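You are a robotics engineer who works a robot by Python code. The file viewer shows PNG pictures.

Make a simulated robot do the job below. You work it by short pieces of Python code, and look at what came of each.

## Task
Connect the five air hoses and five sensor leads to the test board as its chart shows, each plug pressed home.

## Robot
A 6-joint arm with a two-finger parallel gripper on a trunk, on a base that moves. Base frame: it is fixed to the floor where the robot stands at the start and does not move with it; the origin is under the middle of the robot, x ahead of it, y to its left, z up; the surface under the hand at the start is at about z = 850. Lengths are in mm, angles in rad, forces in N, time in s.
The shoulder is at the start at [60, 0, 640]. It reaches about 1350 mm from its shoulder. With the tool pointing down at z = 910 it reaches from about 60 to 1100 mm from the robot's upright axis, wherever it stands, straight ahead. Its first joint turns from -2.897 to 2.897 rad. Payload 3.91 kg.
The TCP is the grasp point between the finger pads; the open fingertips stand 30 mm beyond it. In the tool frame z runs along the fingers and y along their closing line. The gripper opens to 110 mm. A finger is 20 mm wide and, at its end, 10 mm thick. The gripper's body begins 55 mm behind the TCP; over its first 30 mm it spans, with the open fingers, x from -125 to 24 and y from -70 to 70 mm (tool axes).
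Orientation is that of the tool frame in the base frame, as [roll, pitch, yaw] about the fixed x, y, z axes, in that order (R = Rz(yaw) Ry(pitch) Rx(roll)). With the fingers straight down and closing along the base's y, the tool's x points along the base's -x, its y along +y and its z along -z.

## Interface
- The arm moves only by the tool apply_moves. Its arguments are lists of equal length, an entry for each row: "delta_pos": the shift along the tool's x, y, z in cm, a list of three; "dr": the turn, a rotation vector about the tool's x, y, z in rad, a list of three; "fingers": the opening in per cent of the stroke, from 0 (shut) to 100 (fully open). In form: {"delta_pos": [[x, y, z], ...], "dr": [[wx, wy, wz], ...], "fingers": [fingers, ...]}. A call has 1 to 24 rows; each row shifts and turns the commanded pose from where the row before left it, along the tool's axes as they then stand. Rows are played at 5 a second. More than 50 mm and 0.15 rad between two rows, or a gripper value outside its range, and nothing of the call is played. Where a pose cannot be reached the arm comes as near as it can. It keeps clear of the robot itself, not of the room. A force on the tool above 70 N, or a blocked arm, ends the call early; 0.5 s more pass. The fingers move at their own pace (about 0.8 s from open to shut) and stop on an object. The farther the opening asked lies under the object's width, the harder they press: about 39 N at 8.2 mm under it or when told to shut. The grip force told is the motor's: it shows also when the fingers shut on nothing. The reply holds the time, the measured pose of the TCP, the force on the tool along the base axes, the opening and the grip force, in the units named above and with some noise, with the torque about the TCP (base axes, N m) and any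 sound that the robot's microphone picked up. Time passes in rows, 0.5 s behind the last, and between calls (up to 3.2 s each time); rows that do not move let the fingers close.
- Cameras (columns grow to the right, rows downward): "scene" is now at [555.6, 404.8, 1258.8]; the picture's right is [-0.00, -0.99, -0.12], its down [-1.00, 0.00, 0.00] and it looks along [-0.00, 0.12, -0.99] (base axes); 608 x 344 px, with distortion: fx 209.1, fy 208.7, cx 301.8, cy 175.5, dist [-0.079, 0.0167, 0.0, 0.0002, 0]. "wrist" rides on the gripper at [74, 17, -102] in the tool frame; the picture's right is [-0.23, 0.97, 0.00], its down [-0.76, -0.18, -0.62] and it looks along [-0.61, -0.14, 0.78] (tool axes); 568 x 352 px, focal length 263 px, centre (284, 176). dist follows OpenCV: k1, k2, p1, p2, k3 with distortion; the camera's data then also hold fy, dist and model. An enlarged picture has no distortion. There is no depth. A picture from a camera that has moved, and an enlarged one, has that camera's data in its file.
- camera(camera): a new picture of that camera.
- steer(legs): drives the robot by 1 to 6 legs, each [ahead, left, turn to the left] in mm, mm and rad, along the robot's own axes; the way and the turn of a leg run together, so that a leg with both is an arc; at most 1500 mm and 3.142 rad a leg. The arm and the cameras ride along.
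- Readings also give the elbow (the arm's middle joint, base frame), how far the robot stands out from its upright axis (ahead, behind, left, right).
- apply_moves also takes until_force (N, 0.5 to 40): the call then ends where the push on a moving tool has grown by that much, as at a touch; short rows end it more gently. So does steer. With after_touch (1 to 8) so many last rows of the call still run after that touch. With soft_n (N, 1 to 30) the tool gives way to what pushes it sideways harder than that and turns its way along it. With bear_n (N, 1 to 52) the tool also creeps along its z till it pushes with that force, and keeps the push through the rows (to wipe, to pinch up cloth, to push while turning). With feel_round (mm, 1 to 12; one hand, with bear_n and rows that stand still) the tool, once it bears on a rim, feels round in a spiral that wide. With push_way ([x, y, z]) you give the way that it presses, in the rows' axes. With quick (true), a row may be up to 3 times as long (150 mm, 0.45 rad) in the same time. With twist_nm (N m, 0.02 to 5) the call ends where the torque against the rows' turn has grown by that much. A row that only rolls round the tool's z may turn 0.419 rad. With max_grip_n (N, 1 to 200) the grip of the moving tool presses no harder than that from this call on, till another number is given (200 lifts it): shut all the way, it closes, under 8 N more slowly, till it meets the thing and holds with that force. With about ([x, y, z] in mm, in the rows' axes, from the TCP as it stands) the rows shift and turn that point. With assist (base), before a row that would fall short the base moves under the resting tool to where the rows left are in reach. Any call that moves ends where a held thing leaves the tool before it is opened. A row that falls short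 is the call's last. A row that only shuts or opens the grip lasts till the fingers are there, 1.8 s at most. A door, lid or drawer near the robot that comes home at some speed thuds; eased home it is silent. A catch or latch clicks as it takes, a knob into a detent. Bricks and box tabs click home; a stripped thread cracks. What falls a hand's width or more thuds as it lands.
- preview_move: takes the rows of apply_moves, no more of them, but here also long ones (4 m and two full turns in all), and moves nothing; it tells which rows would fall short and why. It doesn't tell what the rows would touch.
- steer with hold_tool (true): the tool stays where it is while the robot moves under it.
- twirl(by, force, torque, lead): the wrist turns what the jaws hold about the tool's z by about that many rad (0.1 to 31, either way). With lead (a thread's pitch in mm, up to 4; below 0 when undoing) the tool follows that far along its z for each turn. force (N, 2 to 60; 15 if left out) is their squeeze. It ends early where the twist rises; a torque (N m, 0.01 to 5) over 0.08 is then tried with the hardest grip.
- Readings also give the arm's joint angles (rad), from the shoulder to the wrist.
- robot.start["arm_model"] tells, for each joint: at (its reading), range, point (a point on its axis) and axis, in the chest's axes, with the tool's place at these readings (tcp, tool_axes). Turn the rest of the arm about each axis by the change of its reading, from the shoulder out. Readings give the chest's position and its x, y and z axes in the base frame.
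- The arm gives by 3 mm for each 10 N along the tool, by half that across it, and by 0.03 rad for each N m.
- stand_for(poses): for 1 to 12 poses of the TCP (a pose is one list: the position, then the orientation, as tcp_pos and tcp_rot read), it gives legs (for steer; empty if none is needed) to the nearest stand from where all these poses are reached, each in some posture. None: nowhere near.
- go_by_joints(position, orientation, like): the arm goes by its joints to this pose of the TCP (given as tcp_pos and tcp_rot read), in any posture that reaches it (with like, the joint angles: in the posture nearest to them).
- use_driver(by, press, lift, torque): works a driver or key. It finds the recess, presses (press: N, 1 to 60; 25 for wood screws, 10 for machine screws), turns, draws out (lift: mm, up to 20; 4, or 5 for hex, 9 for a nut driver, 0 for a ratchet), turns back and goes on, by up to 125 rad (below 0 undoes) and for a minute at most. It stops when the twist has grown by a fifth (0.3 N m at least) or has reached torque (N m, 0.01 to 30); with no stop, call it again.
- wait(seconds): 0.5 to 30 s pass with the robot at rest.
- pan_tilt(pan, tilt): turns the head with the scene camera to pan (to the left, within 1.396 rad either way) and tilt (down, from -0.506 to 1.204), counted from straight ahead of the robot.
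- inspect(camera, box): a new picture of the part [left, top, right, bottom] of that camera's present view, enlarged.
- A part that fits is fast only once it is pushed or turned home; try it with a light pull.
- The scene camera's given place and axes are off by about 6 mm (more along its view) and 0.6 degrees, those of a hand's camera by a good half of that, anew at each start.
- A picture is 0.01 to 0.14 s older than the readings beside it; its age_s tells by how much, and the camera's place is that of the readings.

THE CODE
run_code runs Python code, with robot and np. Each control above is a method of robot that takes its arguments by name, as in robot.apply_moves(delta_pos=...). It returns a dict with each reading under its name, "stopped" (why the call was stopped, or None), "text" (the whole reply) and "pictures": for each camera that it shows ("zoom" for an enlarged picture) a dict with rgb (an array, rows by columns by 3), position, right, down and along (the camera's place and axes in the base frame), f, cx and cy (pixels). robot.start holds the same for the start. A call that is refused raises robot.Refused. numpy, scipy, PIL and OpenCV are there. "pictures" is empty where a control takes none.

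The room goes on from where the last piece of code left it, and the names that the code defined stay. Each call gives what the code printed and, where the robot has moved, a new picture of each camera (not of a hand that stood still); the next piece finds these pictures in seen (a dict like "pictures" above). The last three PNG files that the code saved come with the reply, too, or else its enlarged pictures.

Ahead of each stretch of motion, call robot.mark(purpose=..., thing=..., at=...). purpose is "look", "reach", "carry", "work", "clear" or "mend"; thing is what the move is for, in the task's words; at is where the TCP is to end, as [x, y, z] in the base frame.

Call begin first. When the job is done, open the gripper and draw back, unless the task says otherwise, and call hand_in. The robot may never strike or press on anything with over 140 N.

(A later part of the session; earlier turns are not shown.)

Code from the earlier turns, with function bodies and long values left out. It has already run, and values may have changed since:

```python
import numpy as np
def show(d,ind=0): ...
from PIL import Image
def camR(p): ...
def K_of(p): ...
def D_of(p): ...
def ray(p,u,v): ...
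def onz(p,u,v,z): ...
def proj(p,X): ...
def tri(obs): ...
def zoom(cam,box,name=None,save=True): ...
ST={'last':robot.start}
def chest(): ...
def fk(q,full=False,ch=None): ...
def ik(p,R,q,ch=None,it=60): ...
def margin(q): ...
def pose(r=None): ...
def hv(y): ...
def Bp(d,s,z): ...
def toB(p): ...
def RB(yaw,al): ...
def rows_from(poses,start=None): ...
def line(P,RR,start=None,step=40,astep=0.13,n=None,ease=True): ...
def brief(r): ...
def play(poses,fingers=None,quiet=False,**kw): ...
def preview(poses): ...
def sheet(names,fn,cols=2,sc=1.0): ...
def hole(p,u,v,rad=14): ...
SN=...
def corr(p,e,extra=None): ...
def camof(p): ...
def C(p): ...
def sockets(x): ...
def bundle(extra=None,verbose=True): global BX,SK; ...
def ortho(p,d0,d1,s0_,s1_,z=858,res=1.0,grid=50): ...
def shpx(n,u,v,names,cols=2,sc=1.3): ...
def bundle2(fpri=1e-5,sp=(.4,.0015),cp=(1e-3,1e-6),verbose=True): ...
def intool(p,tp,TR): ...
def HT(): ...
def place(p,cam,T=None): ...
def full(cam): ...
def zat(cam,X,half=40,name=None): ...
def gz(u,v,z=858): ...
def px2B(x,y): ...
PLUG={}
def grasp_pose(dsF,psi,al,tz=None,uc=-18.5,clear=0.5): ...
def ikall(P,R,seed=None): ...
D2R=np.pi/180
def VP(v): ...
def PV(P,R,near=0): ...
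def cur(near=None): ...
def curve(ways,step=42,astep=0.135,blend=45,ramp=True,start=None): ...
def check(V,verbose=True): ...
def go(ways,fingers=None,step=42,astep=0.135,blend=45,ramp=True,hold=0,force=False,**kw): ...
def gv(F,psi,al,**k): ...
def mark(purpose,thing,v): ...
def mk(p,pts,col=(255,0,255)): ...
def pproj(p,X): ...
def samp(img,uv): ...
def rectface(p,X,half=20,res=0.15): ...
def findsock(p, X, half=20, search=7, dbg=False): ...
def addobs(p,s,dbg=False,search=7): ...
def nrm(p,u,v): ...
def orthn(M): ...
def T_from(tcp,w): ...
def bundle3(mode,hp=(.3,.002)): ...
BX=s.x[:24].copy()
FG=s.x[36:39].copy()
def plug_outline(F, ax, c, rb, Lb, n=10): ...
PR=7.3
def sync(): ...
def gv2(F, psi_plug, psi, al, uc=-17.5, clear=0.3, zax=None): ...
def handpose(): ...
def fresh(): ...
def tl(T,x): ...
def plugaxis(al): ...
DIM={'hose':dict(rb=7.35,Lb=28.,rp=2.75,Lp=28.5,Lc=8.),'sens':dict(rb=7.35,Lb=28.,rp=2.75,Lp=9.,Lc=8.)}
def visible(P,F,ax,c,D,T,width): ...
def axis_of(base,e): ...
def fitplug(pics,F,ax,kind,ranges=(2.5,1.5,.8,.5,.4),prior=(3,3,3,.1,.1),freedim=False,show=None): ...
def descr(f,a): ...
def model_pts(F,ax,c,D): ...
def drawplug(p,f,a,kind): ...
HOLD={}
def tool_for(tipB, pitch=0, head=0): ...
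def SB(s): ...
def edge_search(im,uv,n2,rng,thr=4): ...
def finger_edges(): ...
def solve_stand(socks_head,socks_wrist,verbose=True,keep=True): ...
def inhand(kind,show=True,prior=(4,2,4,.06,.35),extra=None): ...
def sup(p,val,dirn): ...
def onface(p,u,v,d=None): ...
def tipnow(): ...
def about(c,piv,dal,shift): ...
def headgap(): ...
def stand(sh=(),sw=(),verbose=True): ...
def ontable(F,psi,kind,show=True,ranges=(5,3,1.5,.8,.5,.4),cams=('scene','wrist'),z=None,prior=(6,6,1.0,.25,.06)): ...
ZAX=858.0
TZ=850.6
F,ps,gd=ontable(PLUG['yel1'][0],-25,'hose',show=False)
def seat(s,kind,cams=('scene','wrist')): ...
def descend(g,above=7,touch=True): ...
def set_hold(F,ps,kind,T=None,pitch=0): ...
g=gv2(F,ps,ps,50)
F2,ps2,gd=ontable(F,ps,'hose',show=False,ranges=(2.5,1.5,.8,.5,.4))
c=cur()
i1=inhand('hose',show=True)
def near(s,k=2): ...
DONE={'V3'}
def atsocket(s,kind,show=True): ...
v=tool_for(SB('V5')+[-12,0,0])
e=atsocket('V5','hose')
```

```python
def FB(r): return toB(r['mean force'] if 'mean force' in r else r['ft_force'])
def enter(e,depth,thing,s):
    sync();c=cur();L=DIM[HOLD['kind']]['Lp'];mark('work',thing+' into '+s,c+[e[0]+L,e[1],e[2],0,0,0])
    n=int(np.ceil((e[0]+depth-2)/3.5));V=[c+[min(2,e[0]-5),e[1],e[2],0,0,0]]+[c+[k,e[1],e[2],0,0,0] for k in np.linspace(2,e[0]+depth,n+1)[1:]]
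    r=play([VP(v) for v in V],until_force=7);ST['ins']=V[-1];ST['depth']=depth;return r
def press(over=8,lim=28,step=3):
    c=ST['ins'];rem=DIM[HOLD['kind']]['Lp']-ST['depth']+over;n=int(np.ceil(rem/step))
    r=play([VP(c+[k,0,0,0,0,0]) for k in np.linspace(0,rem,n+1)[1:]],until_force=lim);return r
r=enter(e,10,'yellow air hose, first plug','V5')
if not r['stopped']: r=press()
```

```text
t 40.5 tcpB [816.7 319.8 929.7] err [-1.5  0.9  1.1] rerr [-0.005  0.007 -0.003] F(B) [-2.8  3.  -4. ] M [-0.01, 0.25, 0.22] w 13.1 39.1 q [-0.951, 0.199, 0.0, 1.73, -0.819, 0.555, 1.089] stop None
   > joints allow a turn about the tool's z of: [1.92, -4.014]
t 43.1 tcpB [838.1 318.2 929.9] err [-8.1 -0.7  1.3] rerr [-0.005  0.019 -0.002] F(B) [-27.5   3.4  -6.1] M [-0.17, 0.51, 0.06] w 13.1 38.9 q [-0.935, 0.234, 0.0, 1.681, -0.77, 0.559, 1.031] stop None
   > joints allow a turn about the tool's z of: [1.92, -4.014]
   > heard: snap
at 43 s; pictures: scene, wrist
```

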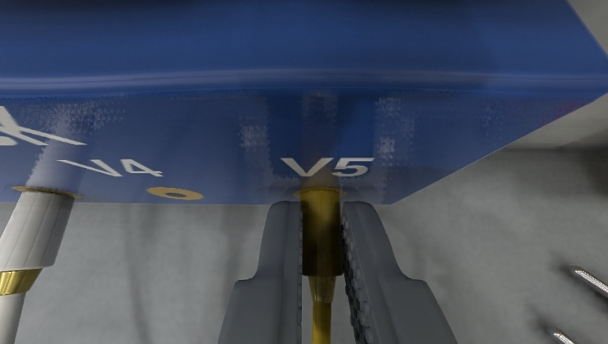

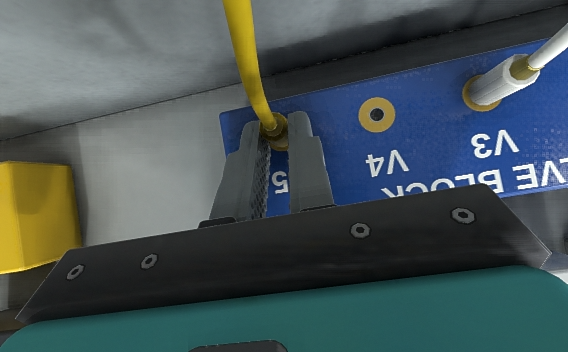

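```python
def tug(s,kind,pull=5.5,k=0.32):
    f=toB(ST['last']['ft_force']);c=cur();b=(max(0,-f[0])+pull)*k
    sh=np.array([-b,np.clip(f[1]*.15,-1,1),np.clip(f[2]*.15,-1,1),0,0,0])
    r=play([VP(c+sh*t) for t in (.55,1,1,1)]);print('pull',FB(r).round(1))
    nb=[t for t in near(s) if t!=s];stand(nb,nb,verbose=False);inhand(kind,show=False);gap=BX[1]-toB(tl(HT(),HOLD['F']))[0];print('gap to face',round(gap,2));return gap,toB(r['ft_force'])
gap,f=tug('V5','hose')
```

```text
t 44.0 tcpB [837.2 319.9 928.7] err [1.6 0.5 1. ] rerr [-0.012 -0.001 -0.002] F(B) [ 4.6  6.  -1. ] M [0.12, -0.01, 0.27] w 13.1 38.7 q [-0.937, 0.225, 0.0, 1.698, -0.812, 0.539, 1.072] stop None
   > mean force: [-1.21, 5.65, -0.9]
   > joints allow a turn about the tool's z of: [1.92, -4.014]
pull [ 1.3  5.6 -0.9]
held: F [870.76 318.98 911.16] head 0.5 pitch 0.5 fit 0.77 tool [-6.78  0.15 36.6 ] slant 50.4 side 0.3 tip [900.76 319.22 911.43]
gap to face 0.18
at 44 s; pictures: scene, wrist, 366_zoom.png, 368_zoom.png, 370_zoom.png
```

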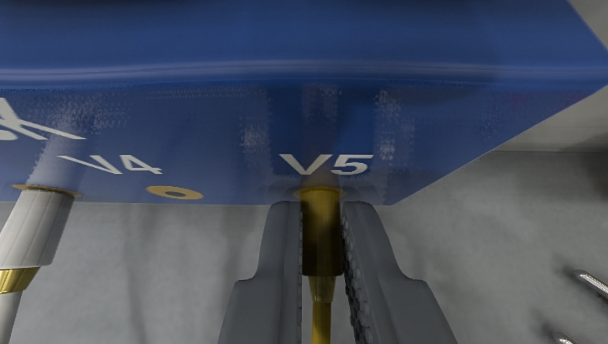

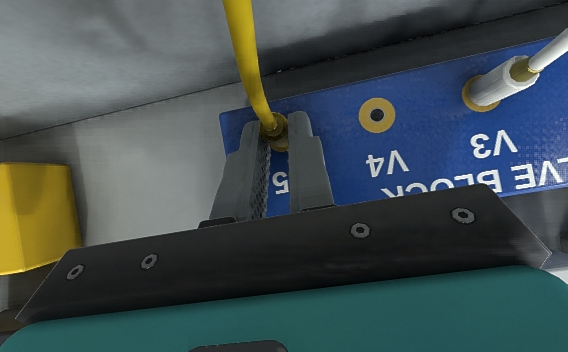

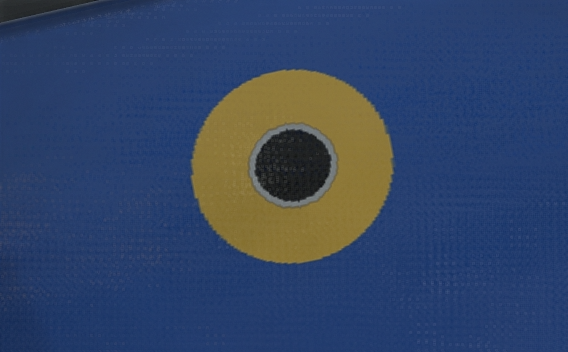

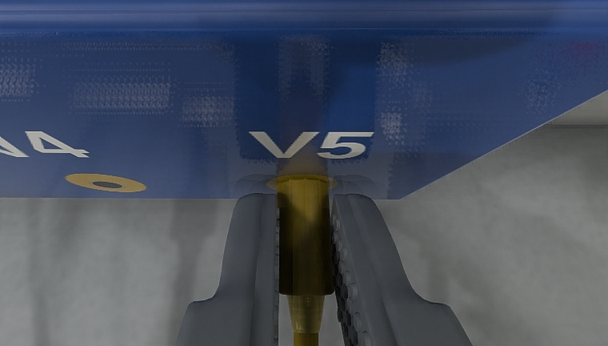

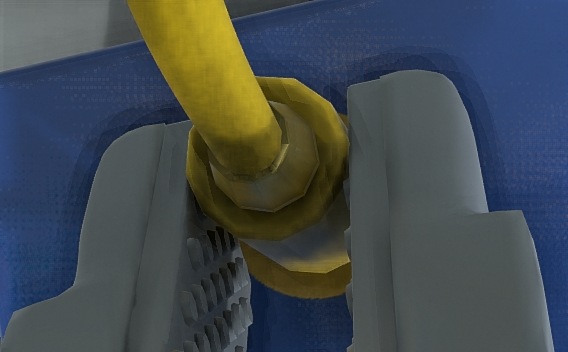

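```python
def release(thing,s,op=31):
    DONE.add(s);c=cur();mark('clear',thing,c+[-30,0,32,0,0,0]);f=toB(ST['last']['ft_force'])
    sh=np.r_[np.clip(f*[.25,.15,.15],-2,2),0,0,0]
    r=play([VP(c+sh)],[op],quiet=True);return cur()
def view(sc=1.0):
    sheet([full('scene')['rgb']],'sh.png',1,sc)
def pregrasp(F,ps,al,h=62,back=8):
    g=gv2(F,ps,ps,al);return g,g+[-back*np.cos(ps*D2R),-back*np.sin(ps*D2R),h,0,0,0]
c=release('yellow air hose, first plug','V5')
g,pre=pregrasp(PLUG['green1'][0],-96,50);mark('reach','green air hose, first plug',g)
r=go([c+[-32,0,36,0,0,0],[690,200,990,-45,50,0],pre],fingers=31)
stand();F,ps,gd=ontable(PLUG['green1'][0],-96,'hose')
```

```text
rows 15 margin 0.33 jump 0.13 err 0.0001 q [-0.84  0.01  1.94 -0.74  1.68  2.19]
t 48.8 tcpB [569.2  46.  938.6] err [-0.4 -1.1  0. ] rerr [-0.003  0.005  0.001] F(B) [0.2 0.5 0.7] M [-0.02, 0.0, 0.01] w 34.2 0.1 q [-0.836, 0.005, 0.0, 1.944, -0.735, 1.676, 2.19] stop None
   > joints allow a turn about the tool's z of: [0.698, -5.061]
stand: dT [0. 0. 0.] [0. 0. 0.] head [-3.5298  1.8229  0.6996 -0.0019 -0.0043 -0.0001] edges 33 res []
on table: F [564.84  10.19 857.82] head -98.1 pitch 1.6 fit 0.92 views 2
at 49 s; pictures: scene, wrist, sh.png
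```

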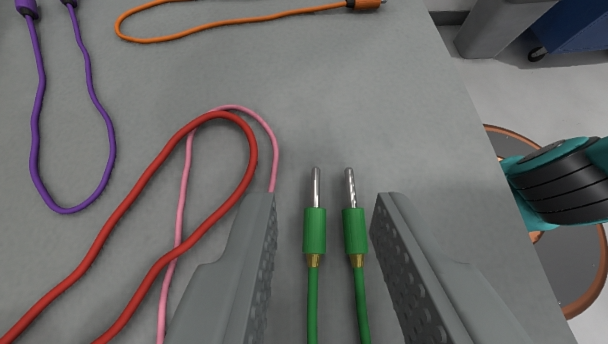

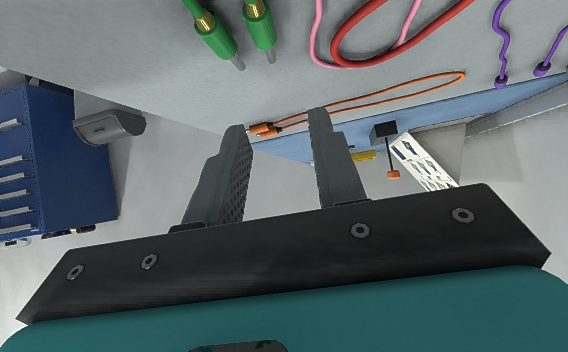

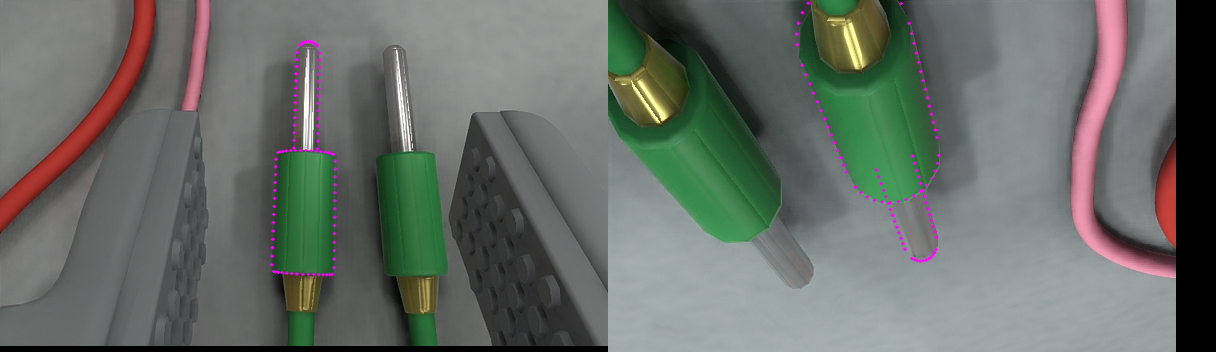

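```python
Fo,pso,_=ontable(PLUG['green2'][0],-91,'hose',show=False)
def e2(x): return np.array([np.cos(x*D2R),np.sin(x*D2R)])
print('spacing',((Fo[:2]-17*e2(pso))-(F[:2]-17*e2(ps)))@e2(ps+90))
def grab(F,ps,al,kind,op=None,side=0,psi=None,above=6,zax=None,touch=True):
    psi=ps if psi is None else psi
    g=gv2(F,ps,psi,al,zax=zax);g[:2]+=side*e2(psi+90);sync()
    r=go([g+[0,0,above,0,0,0]],fingers=op,step=24,quiet=True)
    if touch:
        V=[g+[0,0,k,0,0,0] for k in np.arange(above-2,-4.1,-1.5)];r=play([VP(v) for v in V],until_force=2.0,quiet=True)
    else: r=play([VP(g+[0,0,k,0,0,0]) for k in (above/2,0)])
    T=fresh();v=PV(*T,psi);print('down at',v.round(1),'aim',g.round(1))
    HOLD['kind']=kind;set_hold([F[0],F[1],zax or ZAX],ps,kind);return g,v
def shut():
    r=play([ST['cmd']],[0]);stand(verbose=False);return inhand(HOLD['kind'],show=True)
g,v=grab(F,ps,50,'hose',op=19,side=2)
if v[2]<g[2]+2.2: _=shut()
else: view()
```

```text
on table: F [539.96  13.3  857.88] head -95.3 pitch -1.2 fit 0.89 views 2
spacing -25.90237596072612
rows 4 margin 0.35 jump 0.03 err 0.0001 q [-0.82  0.05  2.   -0.72  1.61  2.28]
t 52.0 tcpB [572.5  41.9 876.8] err [1.2 0.6 3.7] rerr [-0.002 -0.004 -0.003] F(B) [-0.6  0.6  1.3] M [0.0, -0.01, 0.01] w 21.3 0.0 q [-0.824, 0.052, 0.0, 2.014, -0.726, 1.609, 2.279] stop stopped in row 6: the force on the tool changed by as much as was asked; the commanded pose now lies on the row's line, as far along as the tool got
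   > joints allow a turn about the tool's z of: [0.698, -5.236]
   > stopped in row 6: the force on the tool changed by as much as was asked; the commanded pose now lies on the row's line, as far along as the tool got
down at [570.4  41.9 877.4 -97.9  50.2  -0.1] aim [571.3  41.3 876.6 -98.1  50.    0. ]
t 52.5 tcpB [572.8  42.2 876.8] err [0.3 0.3 0. ] rerr [ 0.002 -0.002 -0.001] F(B) [ 0.8 -0.7  0.9] M [-0.04, 0.02, 0.01] w 13.3 38.5 q [-0.826, 0.054, 0.0, 2.012, -0.726, 1.611, 2.281] stop None
   > mean force: [0.24, -0.3, 1.13]
   > joints allow a turn about the tool's z of: [0.698, -5.236]
held: F [566.5    9.62 858.6 ] head -98.7 pitch 1.0 fit 0.93 tool [-5.63 -0.13 35.2 ] slant 49.4 side -0.8 tip [561.94 -20.03 859.11]
at 53 s; pictures: scene, wrist, sh.png
```

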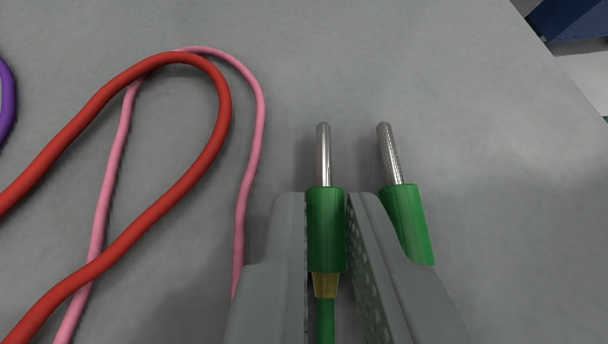

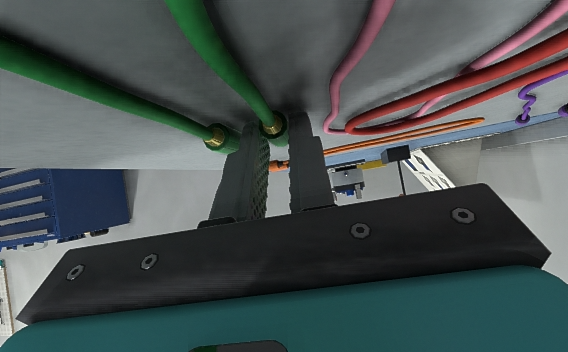

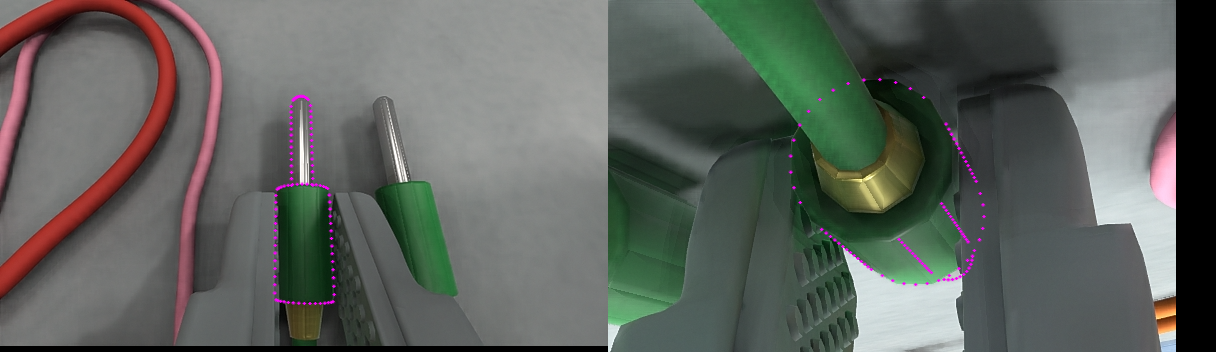

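```python
sync();c=cur();v=tool_for(SB('V4')+[-12,0,0]);mark('carry','green air hose, first plug to V4',v+[42,0,0,0,0,0])
r=go([c+[3,0,45,0,0,0],[625,150,965,-65,50,0],[690,345,965,-18,50,0],v+[-35,0,8,0,0,0],v],step=40,astep=.13)
e=atsocket('V4','hose')
```

```text
rows 17 margin 0.37 jump 0.13 err 0.0001 q [-1.03  0.23  1.69 -0.81  0.61  1.12]
t 54.5 tcpB [625.4 152.5 961.7] err [-173.1 -222.4   32. ] rerr [ 0.894 -0.011  0.755] F(B) [-0.4 -0.6  0.9] M [0.02, -0.03, 0.03] w 0.0 30.3 q [-0.998, 0.033, 0.0, 1.871, -0.867, 1.47, 1.925] stop stopped in row 8: the held thing left the tool; the commanded pose is now the measured one
   > joints allow a turn about the tool's z of: [1.047, -4.887]
   > stopped in row 8: the held thing left the tool; the commanded pose is now the measured one
stand: dT [1.31 0.04 0.28] [0.0007 0.0001 0.0005] head [-2.6907  0.8902  0.407   0.0013 -0.0067 -0.0017] edges 28 res [('sX1', [0.0, 0.0]), ('wX1', [-0.2, 0.6]), ('wX2', [0.2, -0.5])]
held: F [635.53 124.87 951.27] head -67.7 pitch 11.1 fit 0.68 tool [-10.03  -1.73  27.79] slant 39.0 side -1.5 tip [646.72  97.65 957.06]
to go [224.22 277.54 -45.95] head gap [ 235.5 1042.8]
at 54 s; pictures: scene, wrist, sh.png
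```

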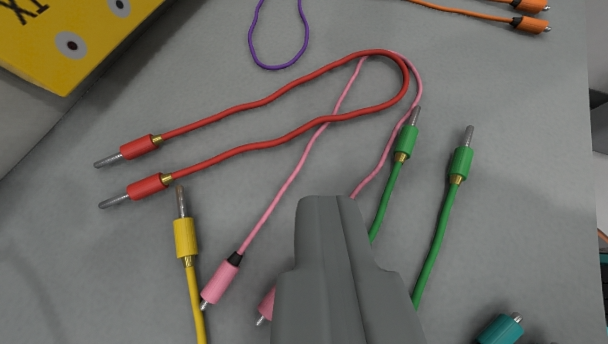

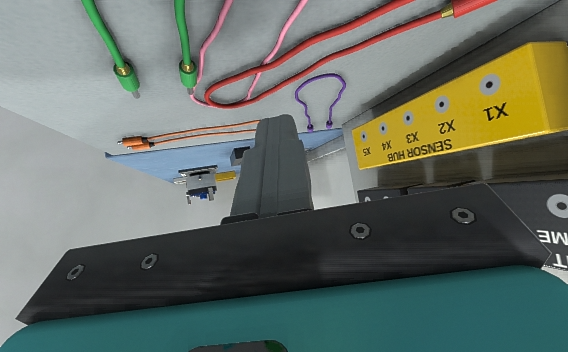

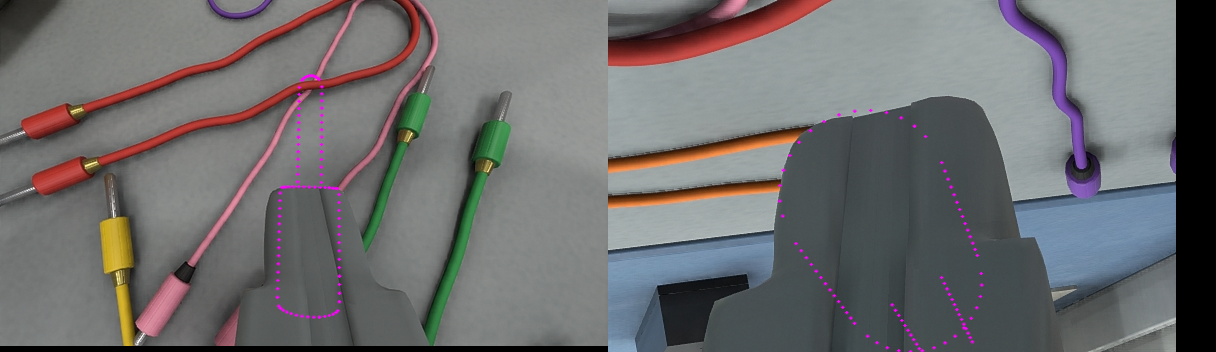

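```python
def topview(d0=400,d1=880,s0_=-340,s1_=730,res=1.0,z=857,fn='top.png',cam='scene'):
    im=ortho(full(cam),d0,d1,s0_,s1_,z=z,res=res);Image.fromarray(im).save(fn);ST['tv']=(d1,s1_,res);return im
def tv(x,y): d1,s1_,res=ST['tv'];return np.array([d1-y*res,s1_-x*res])
def tvplug(a,b):
    A,Bq=tv(*a),tv(*b);return A,np.arctan2(*(A-Bq)[::-1])/D2R
_=topview(430,880,-200,330,res=.55)
```

```text
at 54 s; pictures: top.png
```

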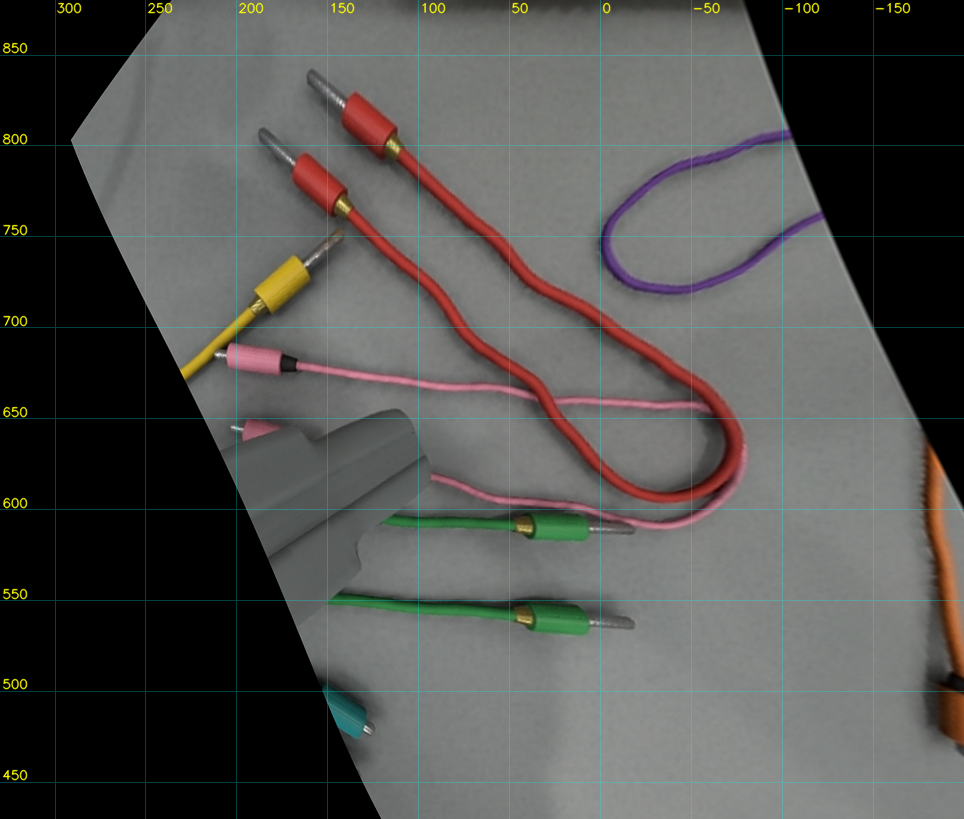

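```python
F,ps=tvplug((588,621),(533,616));print(F,ps)
sync();ST['psi']=-65
g,pre=pregrasp(F,ps,50,h=55);mark('mend','green air hose, first plug',g)
r=go([pre],fingers=31,step=34)
stand();F,ps,gd=ontable(F,ps,'hose')
```

```text
[538.45   6.6 ] -95.1944289077348
rows 6 margin 0.34 jump 0.06 err 0.0 q [-0.86 -0.03  2.   -0.73  1.67  2.21]
t 56.2 tcpB [544.4  48.1 930.6] err [ 2.4  1.9 -1. ] rerr [-0.002  0.003  0.001] F(B) [-1.  -0.1 -0.4] M [-0.01, 0.04, 0.01] w 34.0 0.1 q [-0.866, -0.031, 0.0, 1.998, -0.731, 1.674, 2.21] stop None
   > joints allow a turn about the tool's z of: [0.698, -5.061]
stand: dT [0. 0. 0.] [0. 0. 0.] head [-3.362   1.8806  0.8053 -0.001  -0.0063 -0.0001] edges 35 res []
on table: F [538.86  14.04 858.81] head -94.7 pitch 0.1 fit 0.93 views 2
at 56 s; pictures: scene, wrist, sh.png
```

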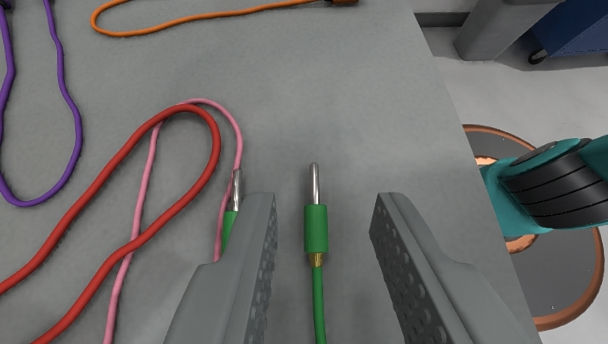

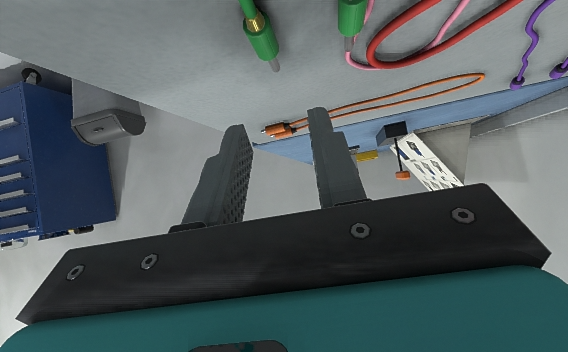

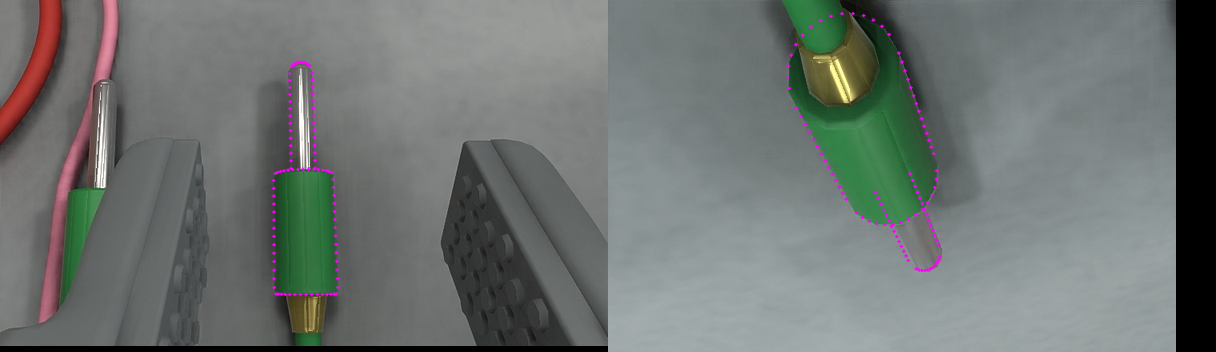

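```python
g,v=grab(F,ps,50,'hose')
assert v[2]<g[2]+2.2
_=shut()
def lift(rows,fwd=.3):
    sync();c=cur();d=e2(c[3]);return play([VP(c+np.r_[d*k*fwd,k,0,0,0]) for k in rows])
mark('carry','green air hose, first plug to V4',[838,375,931])
r=lift((3,9,17,26,35));stand(verbose=False);_=inhand('hose')
```

```text
rows 4 margin 0.35 jump 0.03 err 0.0001 q [-0.86 -0.    2.07 -0.73  1.6   2.27]
t 59.1 tcpB [540.6  46.  876.4] err [-0.9  0.3  3.3] rerr [0.006 0.003 0.005] F(B) [0.4 0.6 0.4] M [0.01, -0.01, 0.07] w 34.0 0.1 q [-0.859, -0.003, 0.0, 2.073, -0.73, 1.592, 2.274] stop stopped in row 6: the force on the tool changed by as much as was asked; the commanded pose now lies on the row's line, as far along as the tool got
   > joints allow a turn about the tool's z of: [0.698, -5.236]
   > stopped in row 6: the force on the tool changed by as much as was asked; the commanded pose now lies on the row's line, as far along as the tool got
down at [540.6  43.8 877.1 -95.1  49.9   0. ] aim [541.5  45.7 876.6 -94.7  50.    0. ]
t 59.6 tcpB [540.6  45.6 876.4] err [ 0.1 -0.4  0. ] rerr [-0.    -0.003 -0.002] F(B) [0.2 0.6 1.5] M [0.03, 0.0, -0.02] w 13.2 38.8 q [-0.857, -0.003, 0.0, 2.073, -0.73, 1.592, 2.274] stop None
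   > mean force: [-0.21, 0.46, 1.13]
   > joints allow a turn about the tool's z of: [0.698, -5.236]
held: F [538.22  13.21 858.74] head -95.3 pitch 0.6 fit 0.93 tool [-5.4   0.16 35.01] slant 49.3 side -0.2 tip [535.46 -16.66 859.07]
t 61.1 tcpB [539.6  34.3 912.7] err [-0.2  1.4  0.5] rerr [ 0.001 -0.    -0.   ] F(B) [-0.3  0.8 -0.2] M [0.03, -0.03, 0.04] w 13.6 38.7 q [-0.841, -0.035, 0.0, 2.037, -0.738, 1.634, 2.217] stop None
   > joints allow a turn about the tool's z of: [0.698, -5.236]
held: F [536.05   4.12 894.95] head -95.3 pitch 0.7 fit 0.98 tool [-5.29  0.04 34.91] slant 49.3 side -0.2 tip [533.26 -25.75 895.29]
at 61 s; pictures: scene, wrist, sh.png
```

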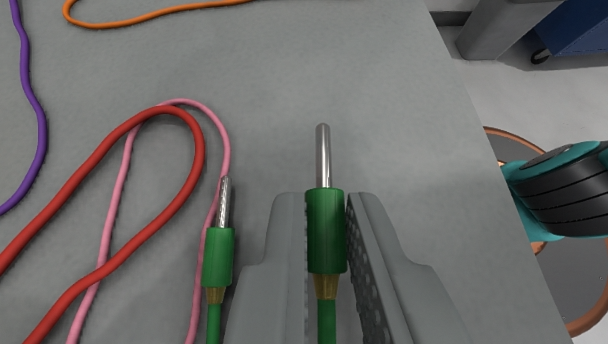

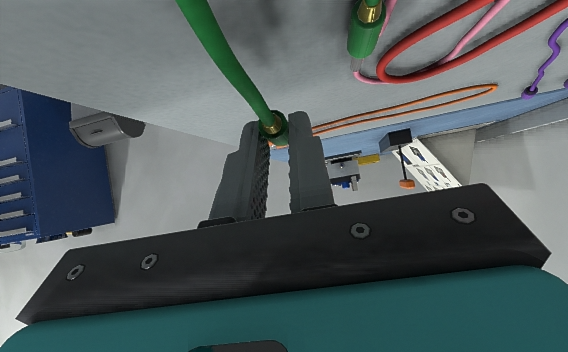

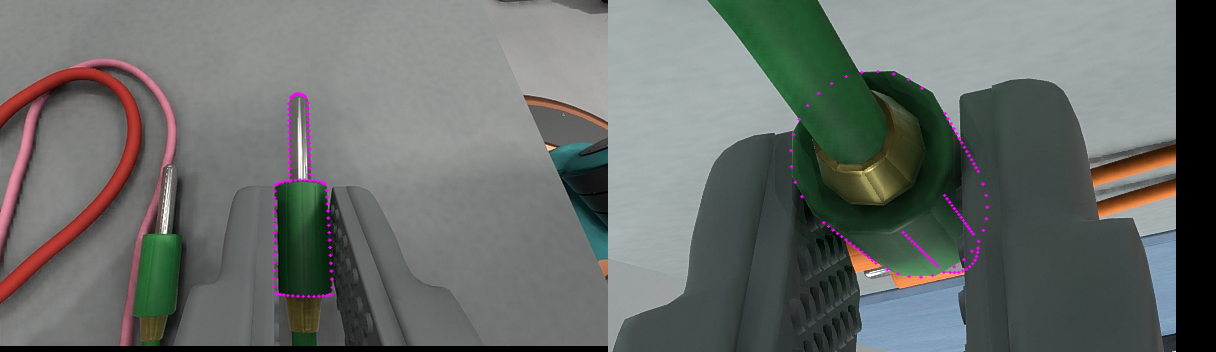

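```python
sync();c=cur();v=tool_for(SB('V4')+[-12,0,0])
r=go([[590,32,950,-80,50,0],[700,100,968,-48,50,0],[752,230,972,-20,50,0]],step=17,astep=.07,blend=70)
if not r['stopped']: stand(verbose=False);_=inhand('hose')
```

```text
rows 22 margin 0.39 jump 0.06 err 0.0 q [-0.95  0.08  1.8  -0.9   0.84  1.35]
t 66.1 tcpB [752.1 230.6 970.5] err [ 0.1  0.6 -1.5] rerr [-0.001 -0.005 -0.007] F(B) [-0.6  0.5  0.2] M [0.0, -0.02, 0.02] w 13.6 39.5 q [-0.946, 0.077, 0.0, 1.805, -0.911, 0.829, 1.347] stop None
   > joints allow a turn about the tool's z of: [1.571, -4.363]
held: F [780.86 219.49 953.2 ] head -20.1 pitch 0.9 fit 0.92 tool [-5.35  0.11 34.83] slant 49.4 side -0.5 tip [809.03 209.18 953.69]
at 66 s; pictures: scene, wrist, sh.png
```

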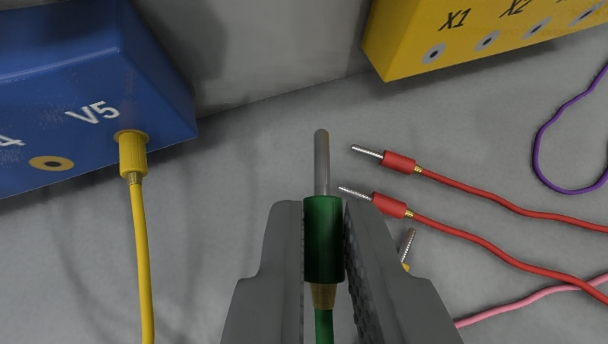

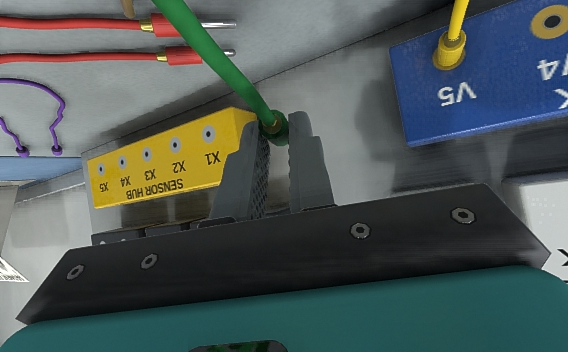

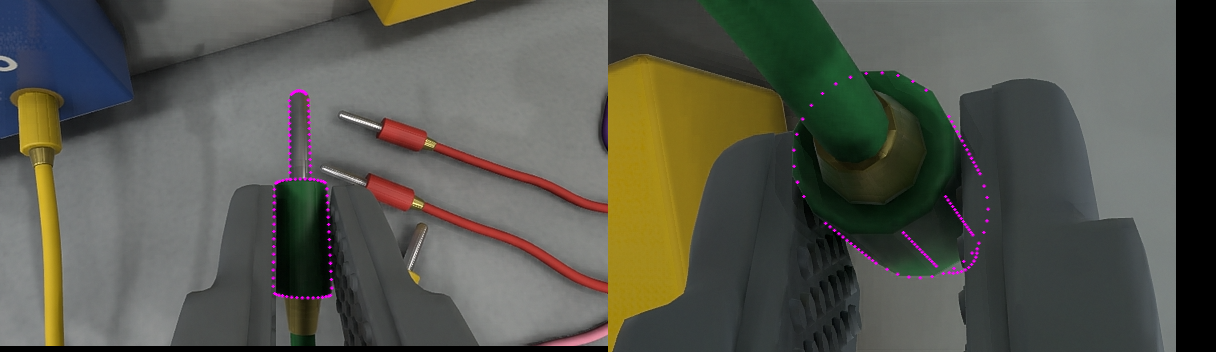

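```python
sync();v=tool_for(SB('V4')+[-12,0,0])
r=go([[772,368,968,-2,49.4,0],v],step=17,astep=.07,blend=40)
if not r['stopped']: e=atsocket('V4','hose')
```

```text
rows 12 margin 0.77 jump 0.03 err 0.0001 q [-1.03  0.23  1.69 -0.81  0.62  1.12]
t 69.0 tcpB [798.5 376.9 928.5] err [-0.5  2.1 -1.2] rerr [0.004 0.002 0.004] F(B) [-0.6  0.1 -0.3] M [0.01, -0.01, 0.04] w 13.6 39.6 q [-1.031, 0.225, 0.0, 1.693, -0.824, 0.62, 1.136] stop None
   > joints allow a turn about the tool's z of: [1.745, -4.014]
stand: dT [ 0.97 -0.49 -0.08] [-0.0009 -0.0004  0.0006] head [-3.2478 -1.1149  0.1192  0.0021  0.0039 -0.0024] edges 30 res [('sV4', [-0.0, -0.2]), ('sV2', [0.0, 0.2]), ('wV2', [-0.1, 0.3]), ('wV1', [0.1, -0.4])]
held: F [828.82 375.68 909.88] head -0.3 pitch 0.0 fit 0.95 tool [-5.32  0.08 34.83] slant 49.4 side -0.5 tip [858.82 375.5  909.89]
to go [12.12 -0.31  1.21] head gap [  47.3 1009.6]
at 69 s; pictures: scene, wrist, sh.png
```

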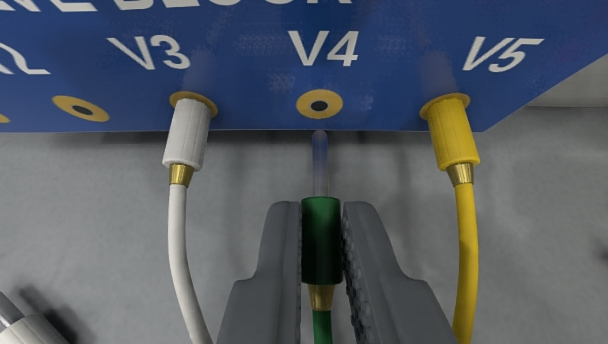

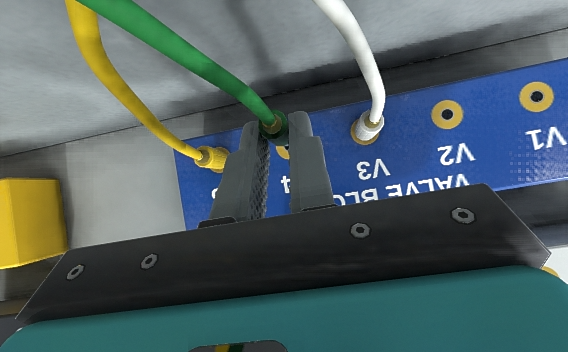

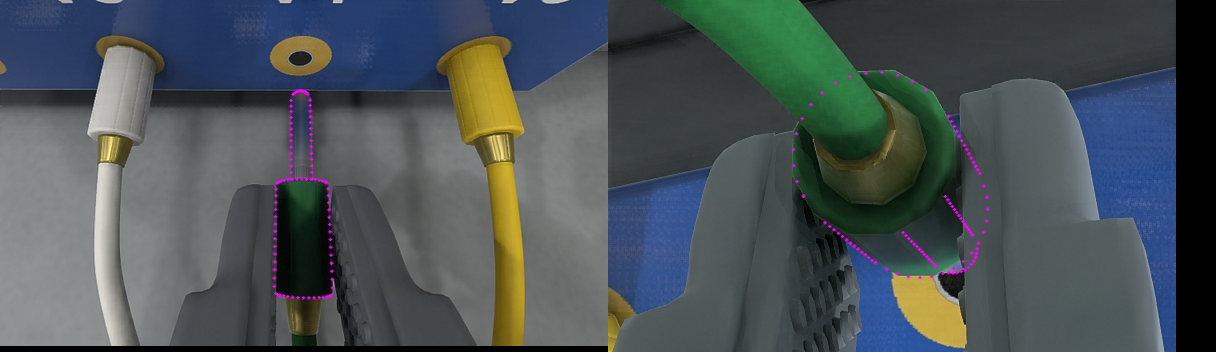

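```python
def plug_in(e,thing,s,kind='hose',over=7):
    r=enter(e,10 if kind=='hose' else 4,thing,s)
    if r['stopped']: return None
    r=press(over=over);heard='snap' in r['text'] or 'click' in r['text']
    if not heard: print('NO SNAP');return None
    return tug(s,kind)
res_=plug_in(e,'green air hose, first plug','V4');view()
```

```text
t 71.0 tcpB [821.1 375.6 930.3] err [0.1 0.4 0.6] rerr [ 0.002  0.005 -0.002] F(B) [-2.4 -1.6 -3.3] M [-0.1, 0.17, -0.07] w 13.6 39.3 q [-1.014, 0.255, 0.0, 1.646, -0.791, 0.625, 1.093] stop None
   > joints allow a turn about the tool's z of: [1.92, -4.014]
t 73.2 tcpB [839.8 376.1 930.1] err [-8.3  1.   0.4] rerr [ 0.005  0.015 -0.002] F(B) [-24.9  -2.9  -4.3] M [-0.26, 0.38, -0.07] w 13.6 39.4 q [-0.998, 0.286, 0.0, 1.6, -0.752, 0.63, 1.044] stop None
   > joints allow a turn about the tool's z of: [1.92, -4.014]
   > heard: snap
t 74.0 tcpB [840.4 376.2 929.9] err [2.1 1.5 0.8] rerr [ 0.002 -0.004 -0.002] F(B) [ 4.6 -1.5 -1.1] M [0.0, -0.07, -0.05] w 13.6 39.4 q [-1.002, 0.279, 0.0, 1.614, -0.789, 0.616, 1.079] stop None
   > mean force: [2.9, 0.11, -0.76]
   > joints allow a turn about the tool's z of: [1.92, -4.014]
pull [ 2.7 -1.1 -0.8]
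held: F [870.56 375.01 911.45] head -0.1 pitch 0.1 fit 0.95 tool [-5.3   0.12 34.84] slant 49.4 side -0.3 tip [900.56 374.95 911.53]
gap to face 0.38
at 74 s; pictures: scene, wrist, sh.png
```

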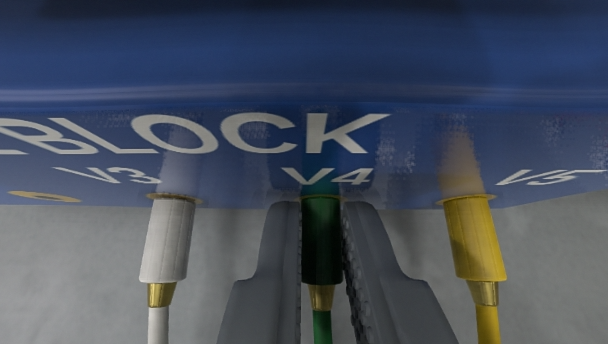

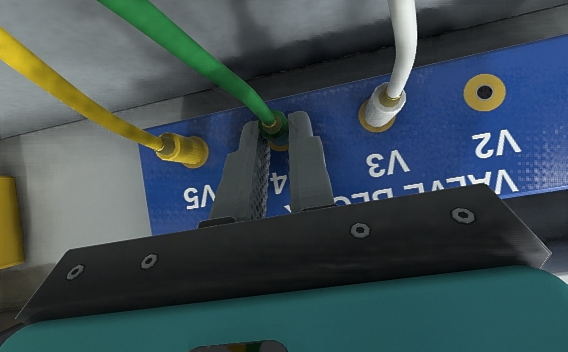

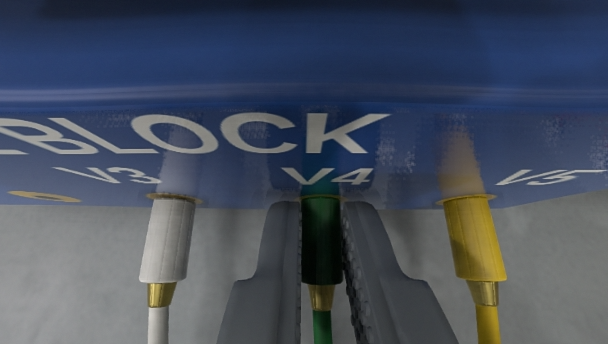

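```python
c=release('green air hose, first plug','V4')
g,pre=pregrasp(PLUG['red2'][0],42,50);mark('reach','red air hose, first plug',g)
r=go([c+[-32,0,36,0,0,0],[700,290,1075,10,42,0]],fingers=31)
stand(['V1','V2','X1'],['V1','V2','X1']);_=topview(440,880,-150,730,res=.6)
```

```text
rows 7 margin 0.89 jump 0.13 err 0.0 q [-0.95 -0.01  1.68 -0.32  0.8   0.49]
t 76.9 tcpB [ 700.8  289.5 1076.6] err [ 0.8 -0.5  1.6] rerr [-0.004  0.001 -0.005] F(B) [ 1.   0.5 -1.1] M [-0.01, 0.0, 0.01] w 34.5 0.0 q [-0.949, -0.017, 0.0, 1.677, -0.312, 0.803, 0.475] stop None
   > joints allow a turn about the tool's z of: [2.443, -3.491]
stand: dT [ 1.   -0.21  0.21] [-0.0017 -0.0011  0.0004] head [-2.2777 -1.0423  0.2559  0.0041  0.0004 -0.0018] edges 34 res [('sV1', [0.0, 0.1]), ('sV2', [-0.1, -0.1]), ('sX1', [0.2, 0.1]), ('wV1', [-0.2, -0.0]), ('wV2', [-0.0, -0.1]), ('wX1', [0.3, 0.0])]
at 77 s; pictures: scene, wrist, top.png
```

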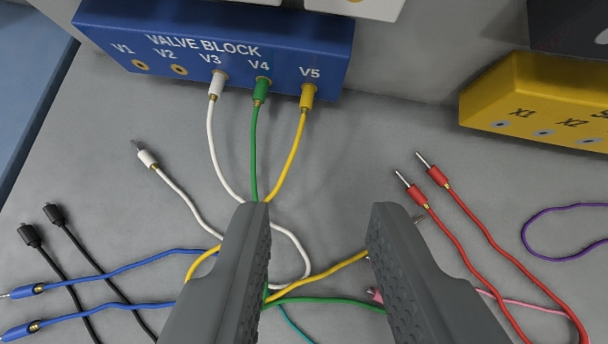

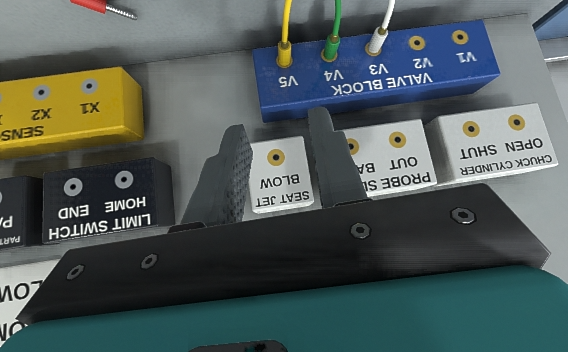

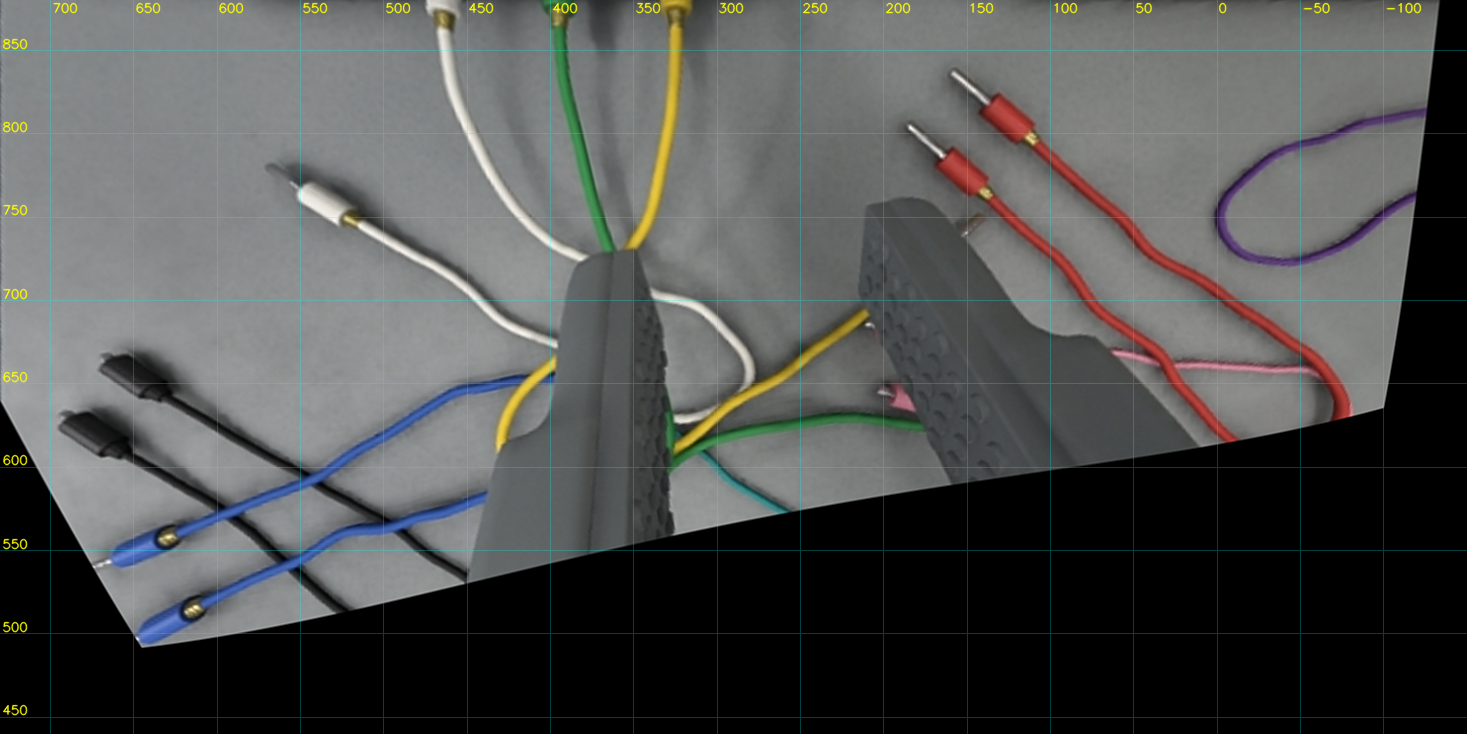

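```python
F,ps=tvplug((988,103),(1027,134));print(F,ps)
def gv2(F,psi_plug,psi,al,uc=-18.3,clear=0.3,zax=None):
    a=al*D2R;zax=TZ+PR if zax is None else zax
    zt=max(TZ+FG[2]*np.cos(a)+FG[0]*np.sin(a)+clear,zax+FG[2]*np.cos(a)+FG[0]*np.sin(a)-9.5);dh=zt-zax
    t=(dh-FG[0]*np.sin(a))/np.cos(a);u1=t*np.sin(a)-FG[0]*np.cos(a)
    t2=(FG[2]*np.cos(a)-dh)/np.sin(a);u2=FG[2]*np.sin(a)+min(t2,FG[0])*np.cos(a)
    um=(u1+u2)/2;uc=min(uc,um-3.5-(FG[2]*np.sin(a)+FG[0]*np.cos(a)))
    return np.r_[np.array(F[:2])+e2(psi_plug)*uc-e2(psi)*um,zt,psi,al,0]
sync();g,pre=pregrasp(F,ps,50);mark('reach','red air hose, first plug',g)
r=go([pre],fingers=28)
stand(['X1','X2'],['X1','X2','V1','V2']);F,ps,gd=ontable(F,ps,'hose')
```

```text
[818.2 137.2] 51.51980175165693
rows 8 margin 0.73 jump 0.35 err 0.0 q [-0.44  0.11  1.82  0.95  0.82 -1.43]
t 79.0 tcpB [791.6 108.9 941.7] err [-1.3  3.5  3.1] rerr [0.002 0.001 0.001] F(B) [-0.4  0.5  0.2] M [-0.04, 0.01, 0.0] w 30.2 0.0 q [-0.45, 0.103, 0.0, 1.826, 0.941, 0.815, -1.415] stop None
   > joints allow a turn about the tool's z of: [4.363, -1.571]
stand: dT [ 0.1  -0.5   0.99] [-0.0013 -0.0007 -0.0003] head [-0.855   0.1107  0.3019  0.0128  0.0015  0.0006] edges 37 res [('sX1', [0.2, 0.2]), ('wX1', [-0.1, -0.0]), ('wX2', [0.3, 0.0]), ('wV1', [-0.0, -0.1])]
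on table: F [817.77 138.22 858.09] head 49.5 pitch -1.1 fit 0.98 views 2
at 79 s; pictures: scene, wrist, sh.png
```

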